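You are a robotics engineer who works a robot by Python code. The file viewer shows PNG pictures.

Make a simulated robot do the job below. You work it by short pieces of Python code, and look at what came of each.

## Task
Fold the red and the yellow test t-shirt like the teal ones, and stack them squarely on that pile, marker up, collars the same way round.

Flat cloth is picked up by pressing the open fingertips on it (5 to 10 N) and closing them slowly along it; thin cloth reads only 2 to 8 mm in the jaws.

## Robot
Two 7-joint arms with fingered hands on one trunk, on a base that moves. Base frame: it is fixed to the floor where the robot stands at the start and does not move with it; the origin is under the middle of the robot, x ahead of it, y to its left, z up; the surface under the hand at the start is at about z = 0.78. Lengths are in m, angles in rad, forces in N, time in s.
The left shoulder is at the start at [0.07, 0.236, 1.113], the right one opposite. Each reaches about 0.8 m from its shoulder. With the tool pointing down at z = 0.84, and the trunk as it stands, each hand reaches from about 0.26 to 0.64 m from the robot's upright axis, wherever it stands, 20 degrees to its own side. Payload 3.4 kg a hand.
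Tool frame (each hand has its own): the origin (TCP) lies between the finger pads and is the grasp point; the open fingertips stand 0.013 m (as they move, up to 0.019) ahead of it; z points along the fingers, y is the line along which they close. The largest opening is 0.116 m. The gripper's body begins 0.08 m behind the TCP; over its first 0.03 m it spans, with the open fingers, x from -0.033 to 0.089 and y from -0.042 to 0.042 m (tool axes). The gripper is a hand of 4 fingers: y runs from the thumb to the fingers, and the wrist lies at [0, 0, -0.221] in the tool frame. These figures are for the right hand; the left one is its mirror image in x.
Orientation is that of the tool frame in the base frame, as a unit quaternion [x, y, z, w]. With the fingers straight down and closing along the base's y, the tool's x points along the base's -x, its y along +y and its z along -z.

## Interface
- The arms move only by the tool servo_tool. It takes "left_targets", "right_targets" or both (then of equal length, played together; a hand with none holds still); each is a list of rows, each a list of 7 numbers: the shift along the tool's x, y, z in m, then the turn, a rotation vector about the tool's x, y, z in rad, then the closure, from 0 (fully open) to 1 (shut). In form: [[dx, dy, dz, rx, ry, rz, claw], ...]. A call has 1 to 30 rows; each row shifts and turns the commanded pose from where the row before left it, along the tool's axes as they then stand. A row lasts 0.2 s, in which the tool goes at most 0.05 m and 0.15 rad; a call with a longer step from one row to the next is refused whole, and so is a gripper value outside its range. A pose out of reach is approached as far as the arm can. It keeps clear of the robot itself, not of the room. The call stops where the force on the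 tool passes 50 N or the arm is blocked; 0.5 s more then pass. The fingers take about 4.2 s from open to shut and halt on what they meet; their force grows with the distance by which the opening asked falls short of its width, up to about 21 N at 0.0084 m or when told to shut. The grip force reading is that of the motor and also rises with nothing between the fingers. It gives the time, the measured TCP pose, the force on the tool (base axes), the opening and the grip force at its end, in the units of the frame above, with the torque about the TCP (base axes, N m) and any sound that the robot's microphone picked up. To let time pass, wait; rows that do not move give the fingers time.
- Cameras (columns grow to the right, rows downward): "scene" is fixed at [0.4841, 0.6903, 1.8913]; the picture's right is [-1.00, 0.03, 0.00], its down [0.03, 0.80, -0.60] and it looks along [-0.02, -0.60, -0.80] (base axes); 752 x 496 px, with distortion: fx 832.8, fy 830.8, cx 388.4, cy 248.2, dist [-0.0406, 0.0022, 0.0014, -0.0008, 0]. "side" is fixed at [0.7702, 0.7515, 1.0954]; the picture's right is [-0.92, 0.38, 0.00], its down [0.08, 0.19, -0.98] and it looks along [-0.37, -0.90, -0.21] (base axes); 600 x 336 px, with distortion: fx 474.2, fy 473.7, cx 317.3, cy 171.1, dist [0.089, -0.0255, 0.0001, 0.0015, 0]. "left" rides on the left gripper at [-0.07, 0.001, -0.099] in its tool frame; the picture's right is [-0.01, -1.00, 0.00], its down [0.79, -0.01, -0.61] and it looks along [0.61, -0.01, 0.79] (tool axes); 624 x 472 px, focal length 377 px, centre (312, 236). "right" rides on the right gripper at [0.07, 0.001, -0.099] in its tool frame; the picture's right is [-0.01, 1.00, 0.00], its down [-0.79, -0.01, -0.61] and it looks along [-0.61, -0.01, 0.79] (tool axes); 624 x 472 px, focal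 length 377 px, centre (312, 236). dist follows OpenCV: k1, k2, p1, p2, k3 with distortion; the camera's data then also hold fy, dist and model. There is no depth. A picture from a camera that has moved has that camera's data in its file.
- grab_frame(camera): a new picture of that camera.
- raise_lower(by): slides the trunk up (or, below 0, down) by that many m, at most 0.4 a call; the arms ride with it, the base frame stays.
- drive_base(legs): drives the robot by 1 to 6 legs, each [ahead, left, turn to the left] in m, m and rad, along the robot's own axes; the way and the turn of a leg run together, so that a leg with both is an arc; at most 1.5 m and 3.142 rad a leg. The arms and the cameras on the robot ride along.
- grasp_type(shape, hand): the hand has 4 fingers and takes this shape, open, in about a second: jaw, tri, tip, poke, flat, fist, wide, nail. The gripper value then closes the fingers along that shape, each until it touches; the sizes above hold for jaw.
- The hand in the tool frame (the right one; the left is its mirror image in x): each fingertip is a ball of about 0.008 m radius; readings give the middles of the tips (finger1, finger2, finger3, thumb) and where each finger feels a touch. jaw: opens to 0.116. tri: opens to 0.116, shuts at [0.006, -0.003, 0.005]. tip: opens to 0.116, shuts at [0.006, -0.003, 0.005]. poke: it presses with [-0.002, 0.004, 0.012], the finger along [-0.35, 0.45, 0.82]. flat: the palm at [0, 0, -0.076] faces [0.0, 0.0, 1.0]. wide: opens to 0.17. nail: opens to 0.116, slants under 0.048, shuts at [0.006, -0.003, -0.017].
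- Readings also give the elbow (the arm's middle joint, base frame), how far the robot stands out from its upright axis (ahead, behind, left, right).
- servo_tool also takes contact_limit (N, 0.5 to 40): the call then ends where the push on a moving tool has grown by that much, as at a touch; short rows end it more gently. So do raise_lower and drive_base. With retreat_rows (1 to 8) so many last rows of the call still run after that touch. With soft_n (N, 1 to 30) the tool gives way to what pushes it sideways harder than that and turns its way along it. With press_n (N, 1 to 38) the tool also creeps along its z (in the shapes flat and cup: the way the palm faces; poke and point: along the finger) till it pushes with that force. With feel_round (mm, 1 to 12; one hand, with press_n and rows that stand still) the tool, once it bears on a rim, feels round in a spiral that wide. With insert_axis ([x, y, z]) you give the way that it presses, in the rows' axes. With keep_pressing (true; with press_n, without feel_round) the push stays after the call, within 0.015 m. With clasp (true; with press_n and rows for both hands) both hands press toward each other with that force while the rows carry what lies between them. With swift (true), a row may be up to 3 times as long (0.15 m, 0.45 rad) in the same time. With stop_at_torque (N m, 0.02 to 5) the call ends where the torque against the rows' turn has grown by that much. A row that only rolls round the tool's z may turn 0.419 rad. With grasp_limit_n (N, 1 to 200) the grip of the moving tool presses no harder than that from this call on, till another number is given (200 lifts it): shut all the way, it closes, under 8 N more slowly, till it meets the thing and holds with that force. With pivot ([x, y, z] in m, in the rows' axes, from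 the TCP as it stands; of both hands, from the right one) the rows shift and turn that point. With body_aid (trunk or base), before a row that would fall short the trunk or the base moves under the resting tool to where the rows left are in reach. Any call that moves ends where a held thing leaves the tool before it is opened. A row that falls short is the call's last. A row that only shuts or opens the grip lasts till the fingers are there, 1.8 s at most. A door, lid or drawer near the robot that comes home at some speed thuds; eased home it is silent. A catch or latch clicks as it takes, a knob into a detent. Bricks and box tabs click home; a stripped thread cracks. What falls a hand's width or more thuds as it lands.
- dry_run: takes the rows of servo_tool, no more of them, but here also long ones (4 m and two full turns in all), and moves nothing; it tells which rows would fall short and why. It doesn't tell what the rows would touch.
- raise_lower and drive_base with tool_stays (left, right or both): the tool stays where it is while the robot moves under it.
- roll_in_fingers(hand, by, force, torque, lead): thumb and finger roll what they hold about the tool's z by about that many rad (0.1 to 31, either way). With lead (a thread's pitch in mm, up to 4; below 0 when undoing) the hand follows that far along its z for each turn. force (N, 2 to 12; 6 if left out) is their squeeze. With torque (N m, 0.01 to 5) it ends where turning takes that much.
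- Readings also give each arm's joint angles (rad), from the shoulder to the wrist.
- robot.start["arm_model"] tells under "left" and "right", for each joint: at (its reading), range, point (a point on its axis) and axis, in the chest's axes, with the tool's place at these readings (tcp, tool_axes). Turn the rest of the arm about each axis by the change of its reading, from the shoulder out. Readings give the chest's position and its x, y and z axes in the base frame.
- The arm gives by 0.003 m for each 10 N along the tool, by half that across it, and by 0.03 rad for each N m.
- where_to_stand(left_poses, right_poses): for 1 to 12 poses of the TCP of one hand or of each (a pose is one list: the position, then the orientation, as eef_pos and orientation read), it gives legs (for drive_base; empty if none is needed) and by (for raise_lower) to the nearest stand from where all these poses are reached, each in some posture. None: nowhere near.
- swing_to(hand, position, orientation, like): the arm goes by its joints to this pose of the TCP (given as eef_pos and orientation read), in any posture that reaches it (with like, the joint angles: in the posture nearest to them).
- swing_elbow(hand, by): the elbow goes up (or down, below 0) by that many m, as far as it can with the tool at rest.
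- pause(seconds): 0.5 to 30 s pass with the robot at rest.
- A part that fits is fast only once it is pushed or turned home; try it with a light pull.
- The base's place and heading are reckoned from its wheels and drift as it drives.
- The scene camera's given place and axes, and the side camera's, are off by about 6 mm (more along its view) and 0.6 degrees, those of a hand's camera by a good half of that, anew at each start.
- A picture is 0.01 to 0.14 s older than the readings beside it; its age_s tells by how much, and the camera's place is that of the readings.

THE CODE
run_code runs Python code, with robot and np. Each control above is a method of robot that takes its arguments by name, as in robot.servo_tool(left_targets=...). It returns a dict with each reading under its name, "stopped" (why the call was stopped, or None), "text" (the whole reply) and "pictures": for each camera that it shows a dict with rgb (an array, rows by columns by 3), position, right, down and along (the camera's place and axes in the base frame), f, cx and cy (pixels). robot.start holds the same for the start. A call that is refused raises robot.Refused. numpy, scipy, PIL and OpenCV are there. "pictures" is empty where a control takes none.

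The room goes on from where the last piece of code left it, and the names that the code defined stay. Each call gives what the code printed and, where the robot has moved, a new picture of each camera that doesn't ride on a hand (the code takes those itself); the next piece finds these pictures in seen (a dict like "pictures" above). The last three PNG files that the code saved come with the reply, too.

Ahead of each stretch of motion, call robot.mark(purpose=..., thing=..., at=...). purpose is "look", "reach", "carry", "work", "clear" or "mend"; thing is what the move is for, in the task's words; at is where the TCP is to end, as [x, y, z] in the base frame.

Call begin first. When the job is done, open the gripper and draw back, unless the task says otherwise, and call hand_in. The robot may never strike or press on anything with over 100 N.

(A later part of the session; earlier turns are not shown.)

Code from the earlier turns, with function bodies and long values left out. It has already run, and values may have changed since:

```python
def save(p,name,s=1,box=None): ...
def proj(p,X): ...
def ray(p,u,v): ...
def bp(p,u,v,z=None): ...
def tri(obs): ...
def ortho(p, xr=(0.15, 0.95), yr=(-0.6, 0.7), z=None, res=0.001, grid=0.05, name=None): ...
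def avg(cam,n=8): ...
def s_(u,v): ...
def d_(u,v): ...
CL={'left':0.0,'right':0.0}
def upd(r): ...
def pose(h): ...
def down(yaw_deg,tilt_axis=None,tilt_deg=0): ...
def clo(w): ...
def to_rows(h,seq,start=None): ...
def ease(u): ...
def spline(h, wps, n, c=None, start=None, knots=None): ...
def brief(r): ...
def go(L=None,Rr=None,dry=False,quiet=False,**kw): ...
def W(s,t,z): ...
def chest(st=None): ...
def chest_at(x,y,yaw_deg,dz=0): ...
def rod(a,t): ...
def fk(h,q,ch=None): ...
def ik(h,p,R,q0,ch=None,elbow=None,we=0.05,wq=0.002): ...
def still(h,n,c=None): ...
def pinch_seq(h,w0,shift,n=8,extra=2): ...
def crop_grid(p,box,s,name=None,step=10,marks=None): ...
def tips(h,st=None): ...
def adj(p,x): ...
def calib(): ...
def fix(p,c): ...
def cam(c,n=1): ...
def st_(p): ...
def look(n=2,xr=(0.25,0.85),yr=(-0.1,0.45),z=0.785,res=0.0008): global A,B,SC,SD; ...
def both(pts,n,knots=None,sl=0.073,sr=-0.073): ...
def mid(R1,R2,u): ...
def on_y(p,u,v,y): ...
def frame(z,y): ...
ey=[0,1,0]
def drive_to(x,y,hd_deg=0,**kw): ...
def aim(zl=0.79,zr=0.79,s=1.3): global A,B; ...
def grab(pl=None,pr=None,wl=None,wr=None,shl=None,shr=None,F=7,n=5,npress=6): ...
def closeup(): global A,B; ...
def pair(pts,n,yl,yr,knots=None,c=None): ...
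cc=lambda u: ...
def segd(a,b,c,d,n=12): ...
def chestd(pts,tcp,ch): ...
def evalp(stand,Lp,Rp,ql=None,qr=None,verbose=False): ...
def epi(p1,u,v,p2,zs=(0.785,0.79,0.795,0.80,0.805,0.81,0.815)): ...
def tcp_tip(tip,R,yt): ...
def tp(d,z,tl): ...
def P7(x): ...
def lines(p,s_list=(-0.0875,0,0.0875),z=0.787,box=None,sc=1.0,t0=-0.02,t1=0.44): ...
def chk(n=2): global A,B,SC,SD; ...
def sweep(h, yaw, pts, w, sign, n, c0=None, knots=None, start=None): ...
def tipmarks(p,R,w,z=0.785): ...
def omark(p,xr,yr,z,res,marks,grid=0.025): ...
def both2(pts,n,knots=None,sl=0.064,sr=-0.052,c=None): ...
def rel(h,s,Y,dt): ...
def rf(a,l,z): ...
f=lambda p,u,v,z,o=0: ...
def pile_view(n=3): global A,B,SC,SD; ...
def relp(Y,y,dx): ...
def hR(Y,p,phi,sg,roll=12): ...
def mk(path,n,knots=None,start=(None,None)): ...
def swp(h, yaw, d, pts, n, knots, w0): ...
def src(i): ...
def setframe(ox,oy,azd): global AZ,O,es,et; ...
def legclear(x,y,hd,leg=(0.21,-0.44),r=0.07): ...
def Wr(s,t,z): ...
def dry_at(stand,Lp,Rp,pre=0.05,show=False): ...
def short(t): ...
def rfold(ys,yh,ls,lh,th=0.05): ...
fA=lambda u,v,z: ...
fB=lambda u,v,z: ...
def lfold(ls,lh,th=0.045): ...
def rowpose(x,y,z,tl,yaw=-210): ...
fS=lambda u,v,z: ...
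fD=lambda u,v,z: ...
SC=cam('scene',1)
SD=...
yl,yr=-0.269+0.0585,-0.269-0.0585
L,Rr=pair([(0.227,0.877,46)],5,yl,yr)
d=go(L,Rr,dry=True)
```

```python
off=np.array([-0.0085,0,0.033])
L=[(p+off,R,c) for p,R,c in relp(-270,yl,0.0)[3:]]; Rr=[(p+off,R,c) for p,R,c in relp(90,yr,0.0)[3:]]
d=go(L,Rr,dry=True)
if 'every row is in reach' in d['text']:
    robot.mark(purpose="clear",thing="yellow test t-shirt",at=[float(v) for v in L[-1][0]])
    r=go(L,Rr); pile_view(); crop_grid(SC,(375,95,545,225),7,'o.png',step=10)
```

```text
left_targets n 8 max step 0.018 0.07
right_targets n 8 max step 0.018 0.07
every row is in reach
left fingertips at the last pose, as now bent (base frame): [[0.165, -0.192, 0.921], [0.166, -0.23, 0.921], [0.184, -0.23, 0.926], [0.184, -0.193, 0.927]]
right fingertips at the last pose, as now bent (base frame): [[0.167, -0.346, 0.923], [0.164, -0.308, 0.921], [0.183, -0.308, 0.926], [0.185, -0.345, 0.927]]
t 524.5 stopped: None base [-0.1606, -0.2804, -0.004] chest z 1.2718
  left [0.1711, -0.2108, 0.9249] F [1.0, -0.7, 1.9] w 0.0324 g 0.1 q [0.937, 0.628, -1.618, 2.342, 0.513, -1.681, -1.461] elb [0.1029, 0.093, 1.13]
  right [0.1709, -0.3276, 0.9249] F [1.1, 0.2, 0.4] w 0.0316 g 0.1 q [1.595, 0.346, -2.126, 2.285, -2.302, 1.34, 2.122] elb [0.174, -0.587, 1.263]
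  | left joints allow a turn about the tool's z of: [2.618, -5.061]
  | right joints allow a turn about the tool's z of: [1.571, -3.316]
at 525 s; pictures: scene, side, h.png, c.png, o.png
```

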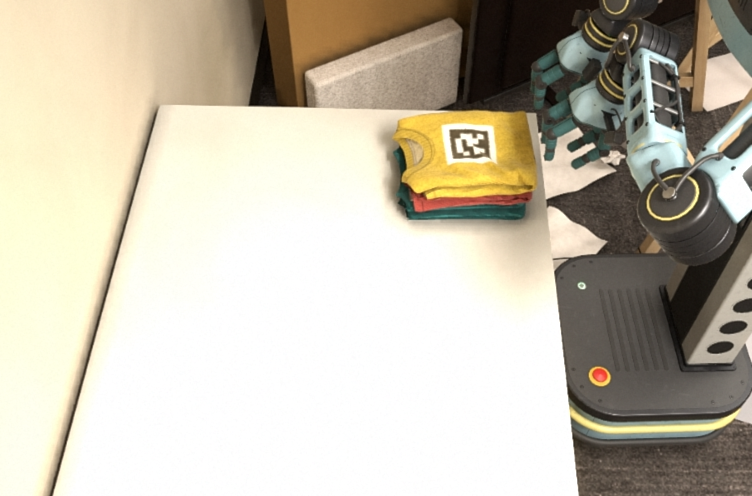

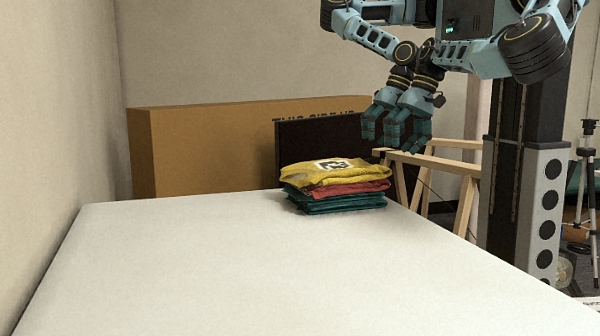

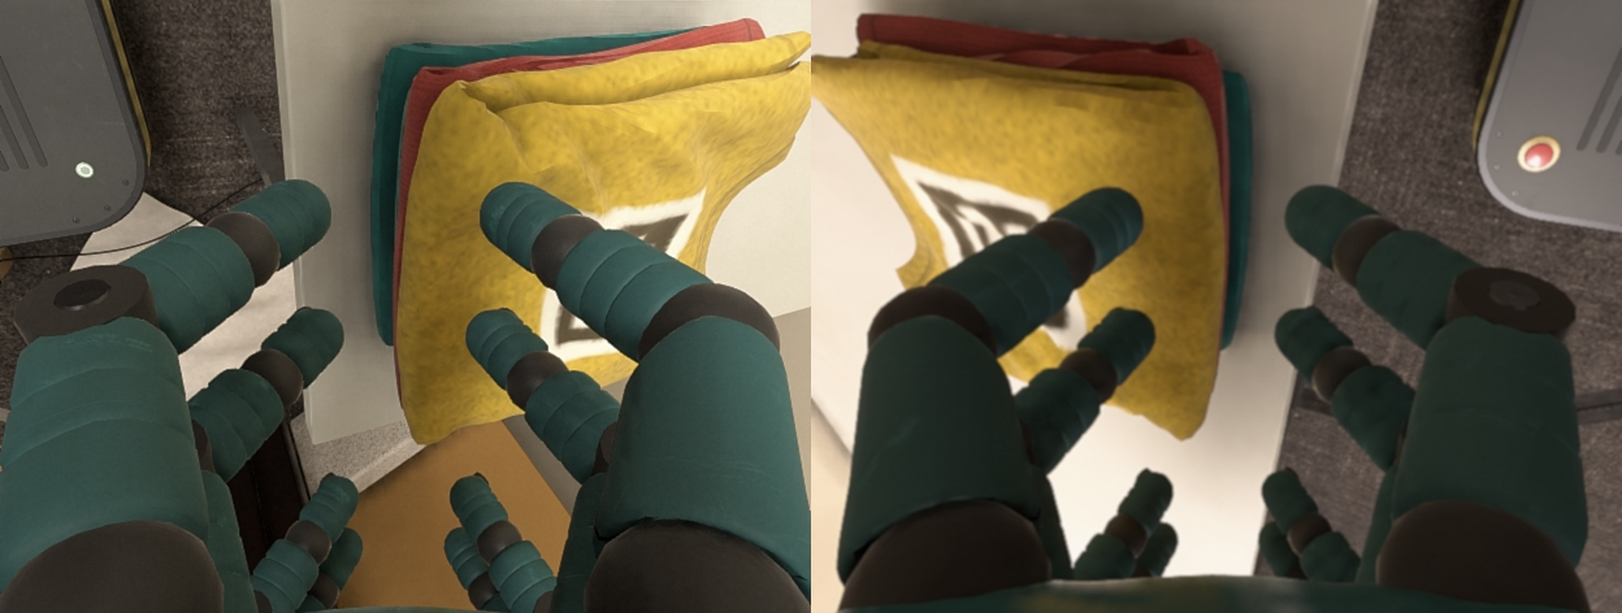

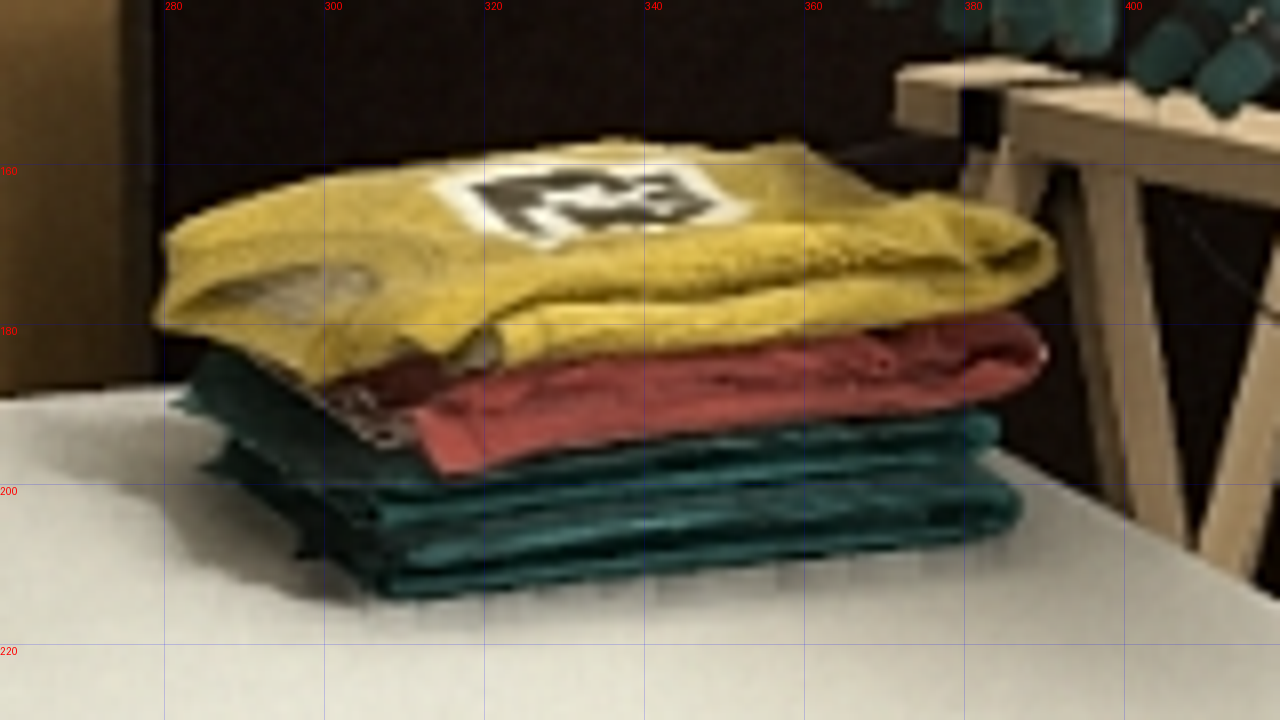

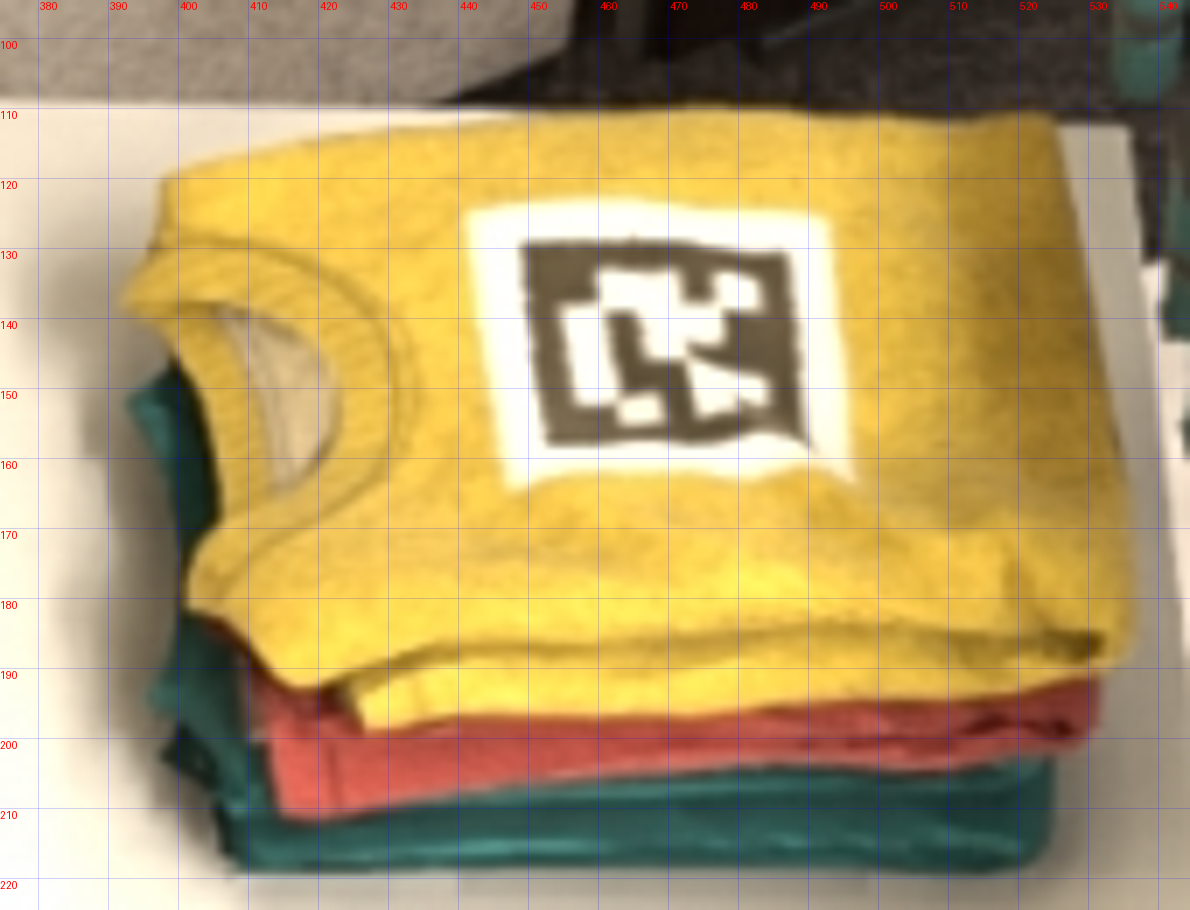

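```python
c0=CL['left']
L=spline('left',[(np.array([0.165,-0.13,1.02]),down(-270,ey,-35))],10,c=lambda u:c0*(1-u))
Rr=spline('right',[(np.array([0.165,-0.42,1.02]),down(90,ey,-35))],10,c=lambda u:c0*(1-u))
d=go(L,Rr,dry=True)
```

```text
left_targets n 10 max step 0.02 0.033
right_targets n 10 max step 0.021 0.034
left hand would fall short: row 5, 6, 7, 8, 9, 10 (row 5: joint 4 at its end (1 is at the shoulder); short by 0.014 m and 0.017 rad; the last pose is in reach with the trunk moved by 0.15 m; with body_aid the robot looks for a place from which the rows are in reach)
right hand would fall short: row 6, 7, 8, 9, 10 (row 6: joint 4 at its end (1 is at the shoulder); short by 0.022 m and 0.035 rad; the last pose is in reach with the trunk moved by 0.15 m; with body_aid the robot looks for a place from which the rows are in reach)
left fingertips at the last pose, as now bent (base frame): [[0.148, -0.111, 1.001], [0.148, -0.149, 1.001], [0.189, -0.149, 1.03], [0.189, -0.112, 1.03]]
right fingertips at the last pose, as now bent (base frame): [[0.147, -0.438, 1.002], [0.147, -0.4, 1.002], [0.188, -0.4, 1.031], [0.188, -0.437, 1.031]]
at 525 s; pictures: scene, side
```

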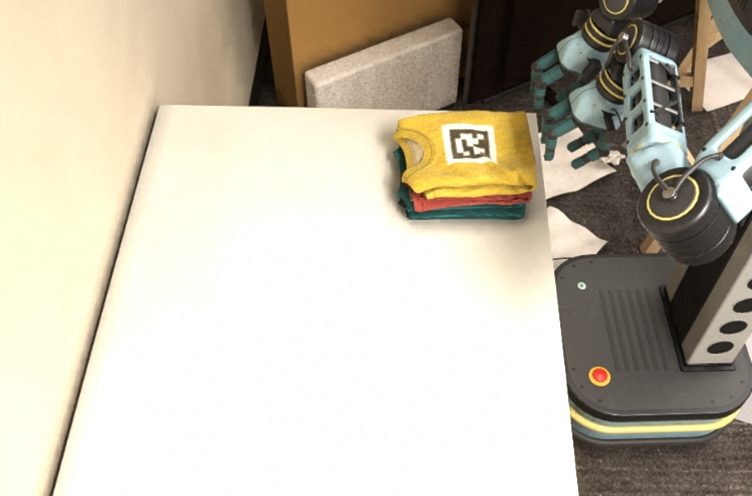

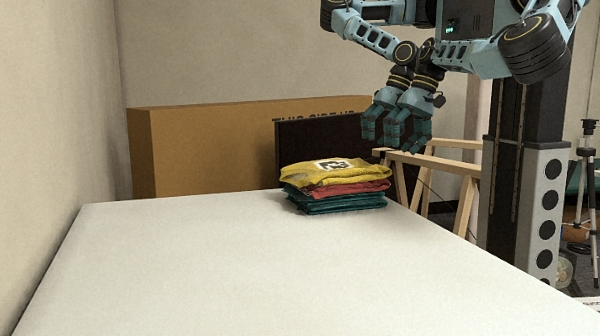

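```python
L=spline('left',[(np.array([0.20,-0.09,1.01]),down(-270,ey,-10))],14,c=lambda u:c0*(1-u))
Rr=spline('right',[(np.array([0.20,-0.46,1.01]),down(90,ey,-10))],14,c=lambda u:c0*(1-u))
d=go(L,Rr,dry=True)
if 'every row is in reach' in d['text']:
    robot.mark(purpose="clear",thing="the pile of t-shirts",at=[0.20,-0.09,1.01])
    r=go(L,Rr)
    A=cam('left',4);B=cam('right',4);SC=cam('scene',8);SD=cam('side',8)
    save(np.hstack([A['rgb'],B['rgb']]),'h.png',1.3)
    crop_grid(SD,(265,140,405,225),9,'c.png',step=10); crop_grid(SC,(375,95,545,225),7,'o.png',step=10)
```

```text
left_targets n 14 max step 0.017 0.025
right_targets n 14 max step 0.018 0.025
every row is in reach
left fingertips at the last pose, as now bent (base frame): [[0.176, -0.071, 1.0], [0.176, -0.109, 1.001], [0.226, -0.109, 1.009], [0.226, -0.072, 1.009]]
right fingertips at the last pose, as now bent (base frame): [[0.176, -0.479, 1.001], [0.176, -0.441, 1.001], [0.226, -0.441, 1.01], [0.226, -0.478, 1.01]]
t 528.0 stopped: None base [-0.1606, -0.2804, -0.004] chest z 1.2704
  left [0.2001, -0.0897, 1.01] F [-0.7, -1.0, 1.1] w 0.1158 g 0.0 q [1.114, 1.134, -1.276, 2.435, 1.183, -1.58, -1.881] elb [0.042, 0.192, 1.216]
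  right [0.2, -0.4599, 1.0106] F [0.5, 0.9, 0.1] w 0.1158 g 0.1 q [1.95, 1.019, -2.119, 2.423, -1.796, 1.244, 1.407] elb [0.066, -0.737, 1.317]
  | left joints allow a turn about the tool's z of: [1.047, -5.061]
  | right joints allow a turn about the tool's z of: [1.571, -4.363]
at 528 s; pictures: scene, side, h.png, c.png, o.png
```

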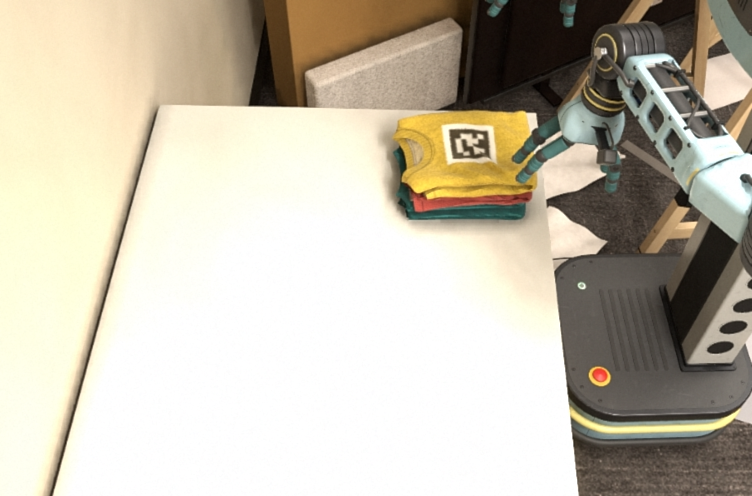

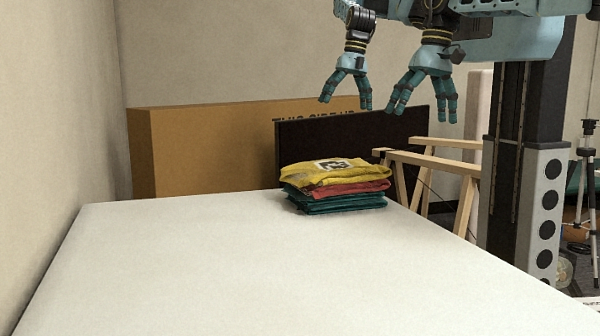

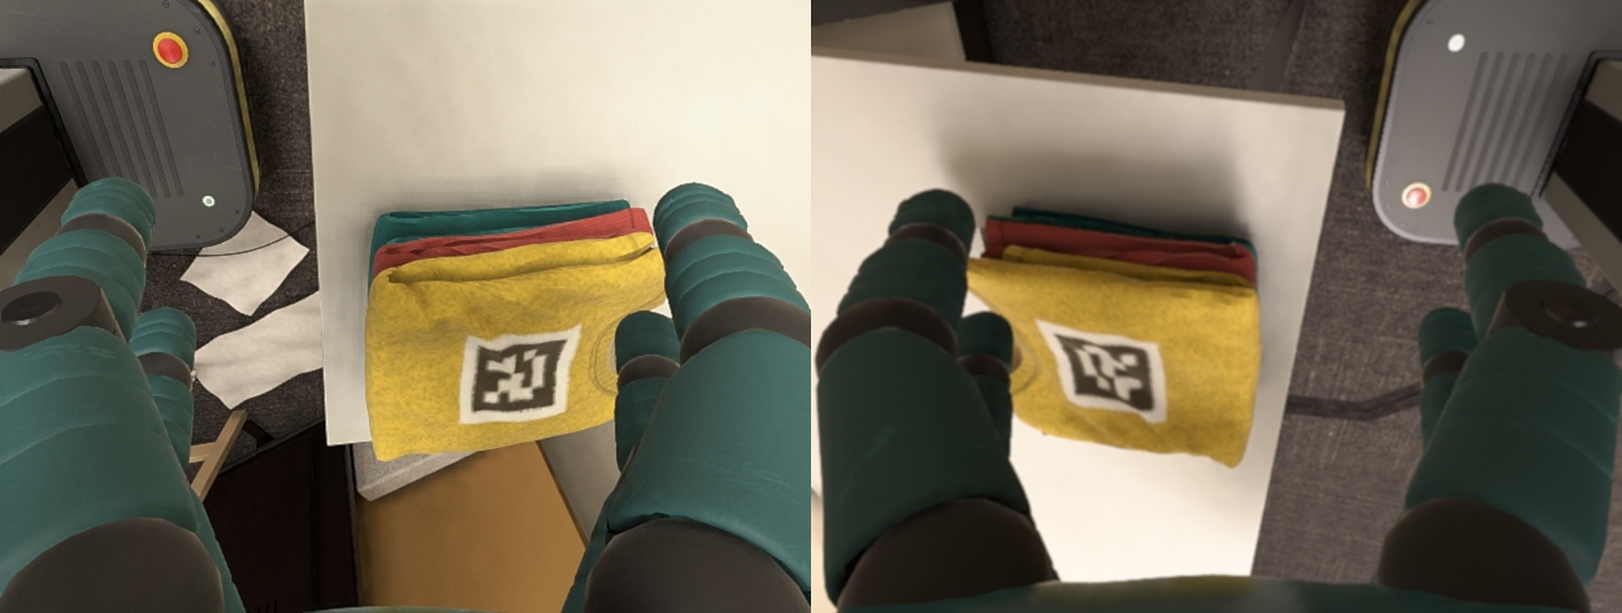

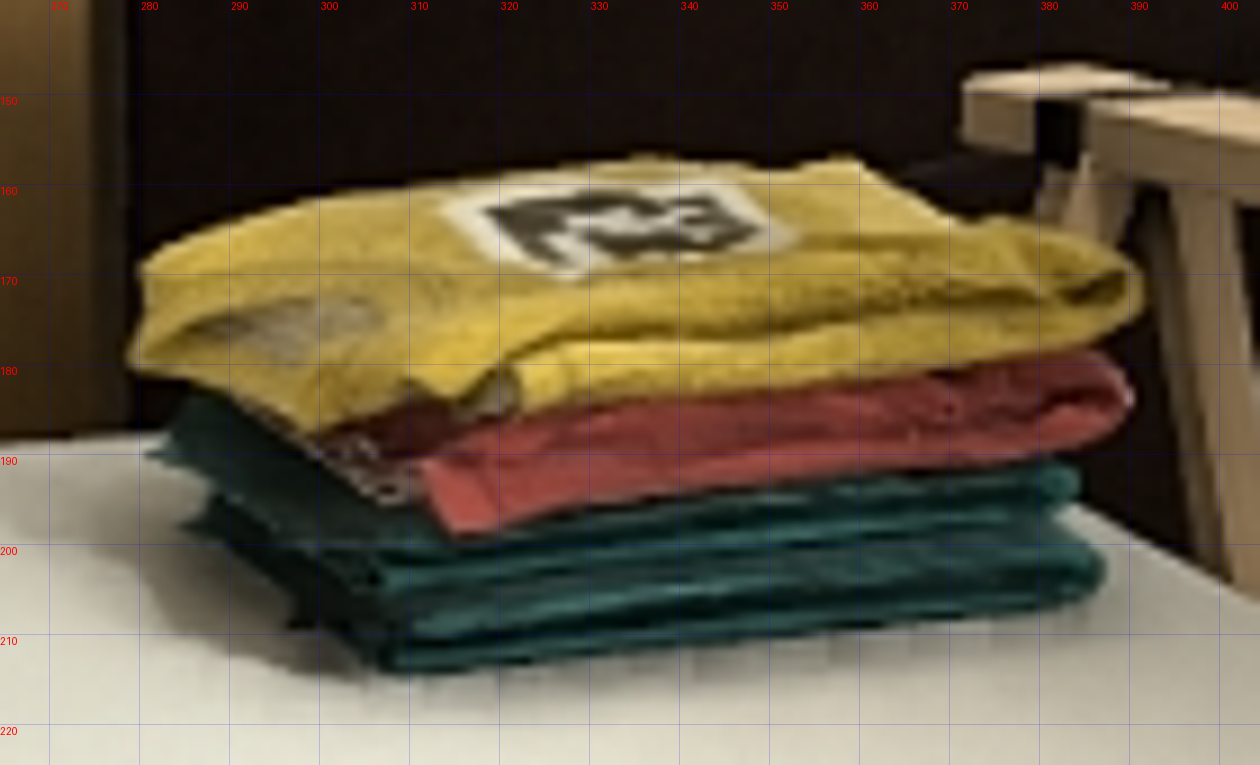

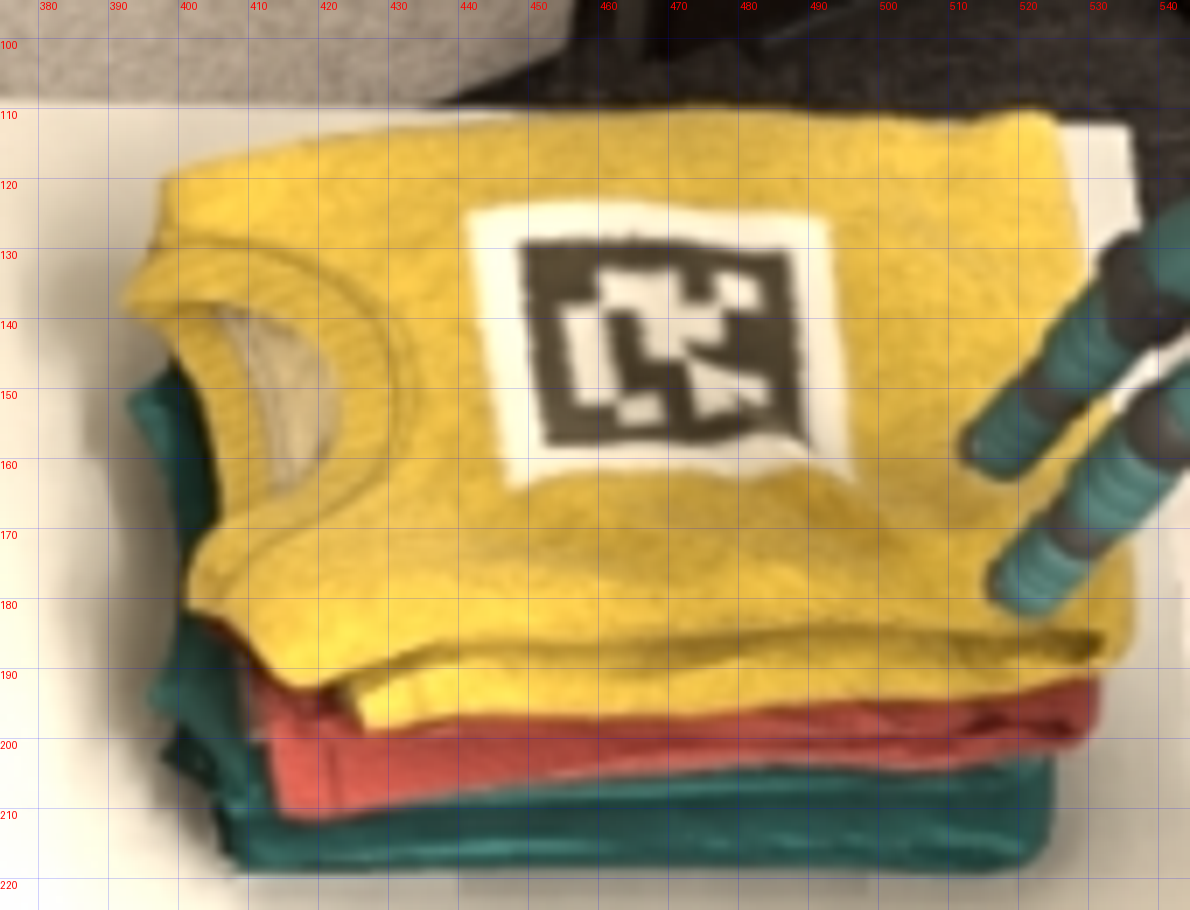

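```python
q=lambda a,b,s:[(A,a[0]/1.3,a[1]/1.3),(B,(b[0]-811)/1.3,b[1]/1.3),(SC,*s)]
M={}
for k,ob in {'near+y':q((467,337),(1168,421),(496.5,163.5)),'far+y':q((582,324),(1060,398),(447,164.5)),'far-y':q((565,413),(1038,320),(441,124.5)),'near-y':q((459,423),(1160,343),(492.5,125.5))}.items():
    M[k],e=tri(ob); print(k,M[k].round(4),np.abs(e).max().round(1))
c=np.mean(list(M.values()),0); ax_=(M['far+y']+M['far-y']-M['near+y']-M['near-y'])
print('yellow marker centre',c.round(4),'axis deg',np.degrees(np.arctan2(ax_[1],ax_[0])).round(1),'(teal centre 0.294,-0.272)')
print('crease corners',tri([(A,378/1.3,276/1.3),(B,(1235-811)/1.3,465/1.3),(SC,535,188)])[0].round(3),tri([(A,380/1.3,459/1.3),(B,(1254-811)/1.3,292/1.3),(SC,524,111.5)])[0].round(3))
print('collar tips',tri([(SC,401,181.5),(SD,299.5,187.5)])[0].round(3),tri([(SC,392,138),(SD,279,179.5)])[0].round(3))
print('teal now',bp(SC,408,219,0.782).round(3),bp(SC,522,218.5,0.782).round(3))
S0=robot.start['pictures']['scene']['rgb']
save(np.hstack([S0,SC['rgb']]),'a.png',1.2)
```

```text
near+y [ 0.2666 -0.2313  0.8722] 1.6
far+y [ 0.3516 -0.2356  0.8686] 2.7
far-y [ 0.3525 -0.3207  0.8749] 3.0
near-y [ 0.2654 -0.3146  0.8761] 2.0
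yellow marker centre [ 0.309  -0.2756  0.873 ] axis deg -3.4 (teal centre 0.294,-0.272)
crease corners [ 0.211 -0.181  0.867] [ 0.205 -0.357  0.867]
collar tips [ 0.423 -0.224  0.837] [ 0.435 -0.33   0.834]
teal now [ 0.413 -0.189  0.782] [ 0.219 -0.185  0.782]
at 528 s; pictures: a.png
```

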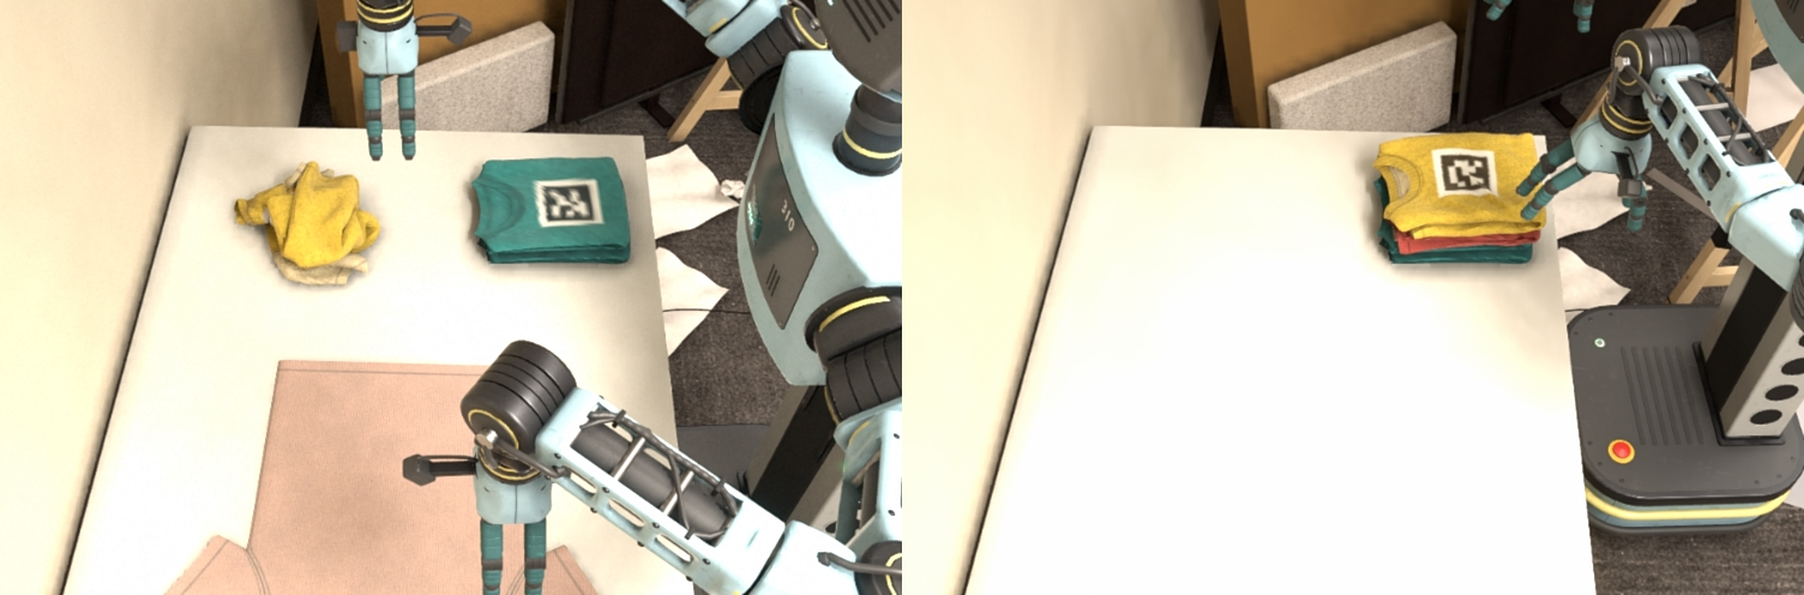

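Request:
hand_in()

```text
Handed in.
```

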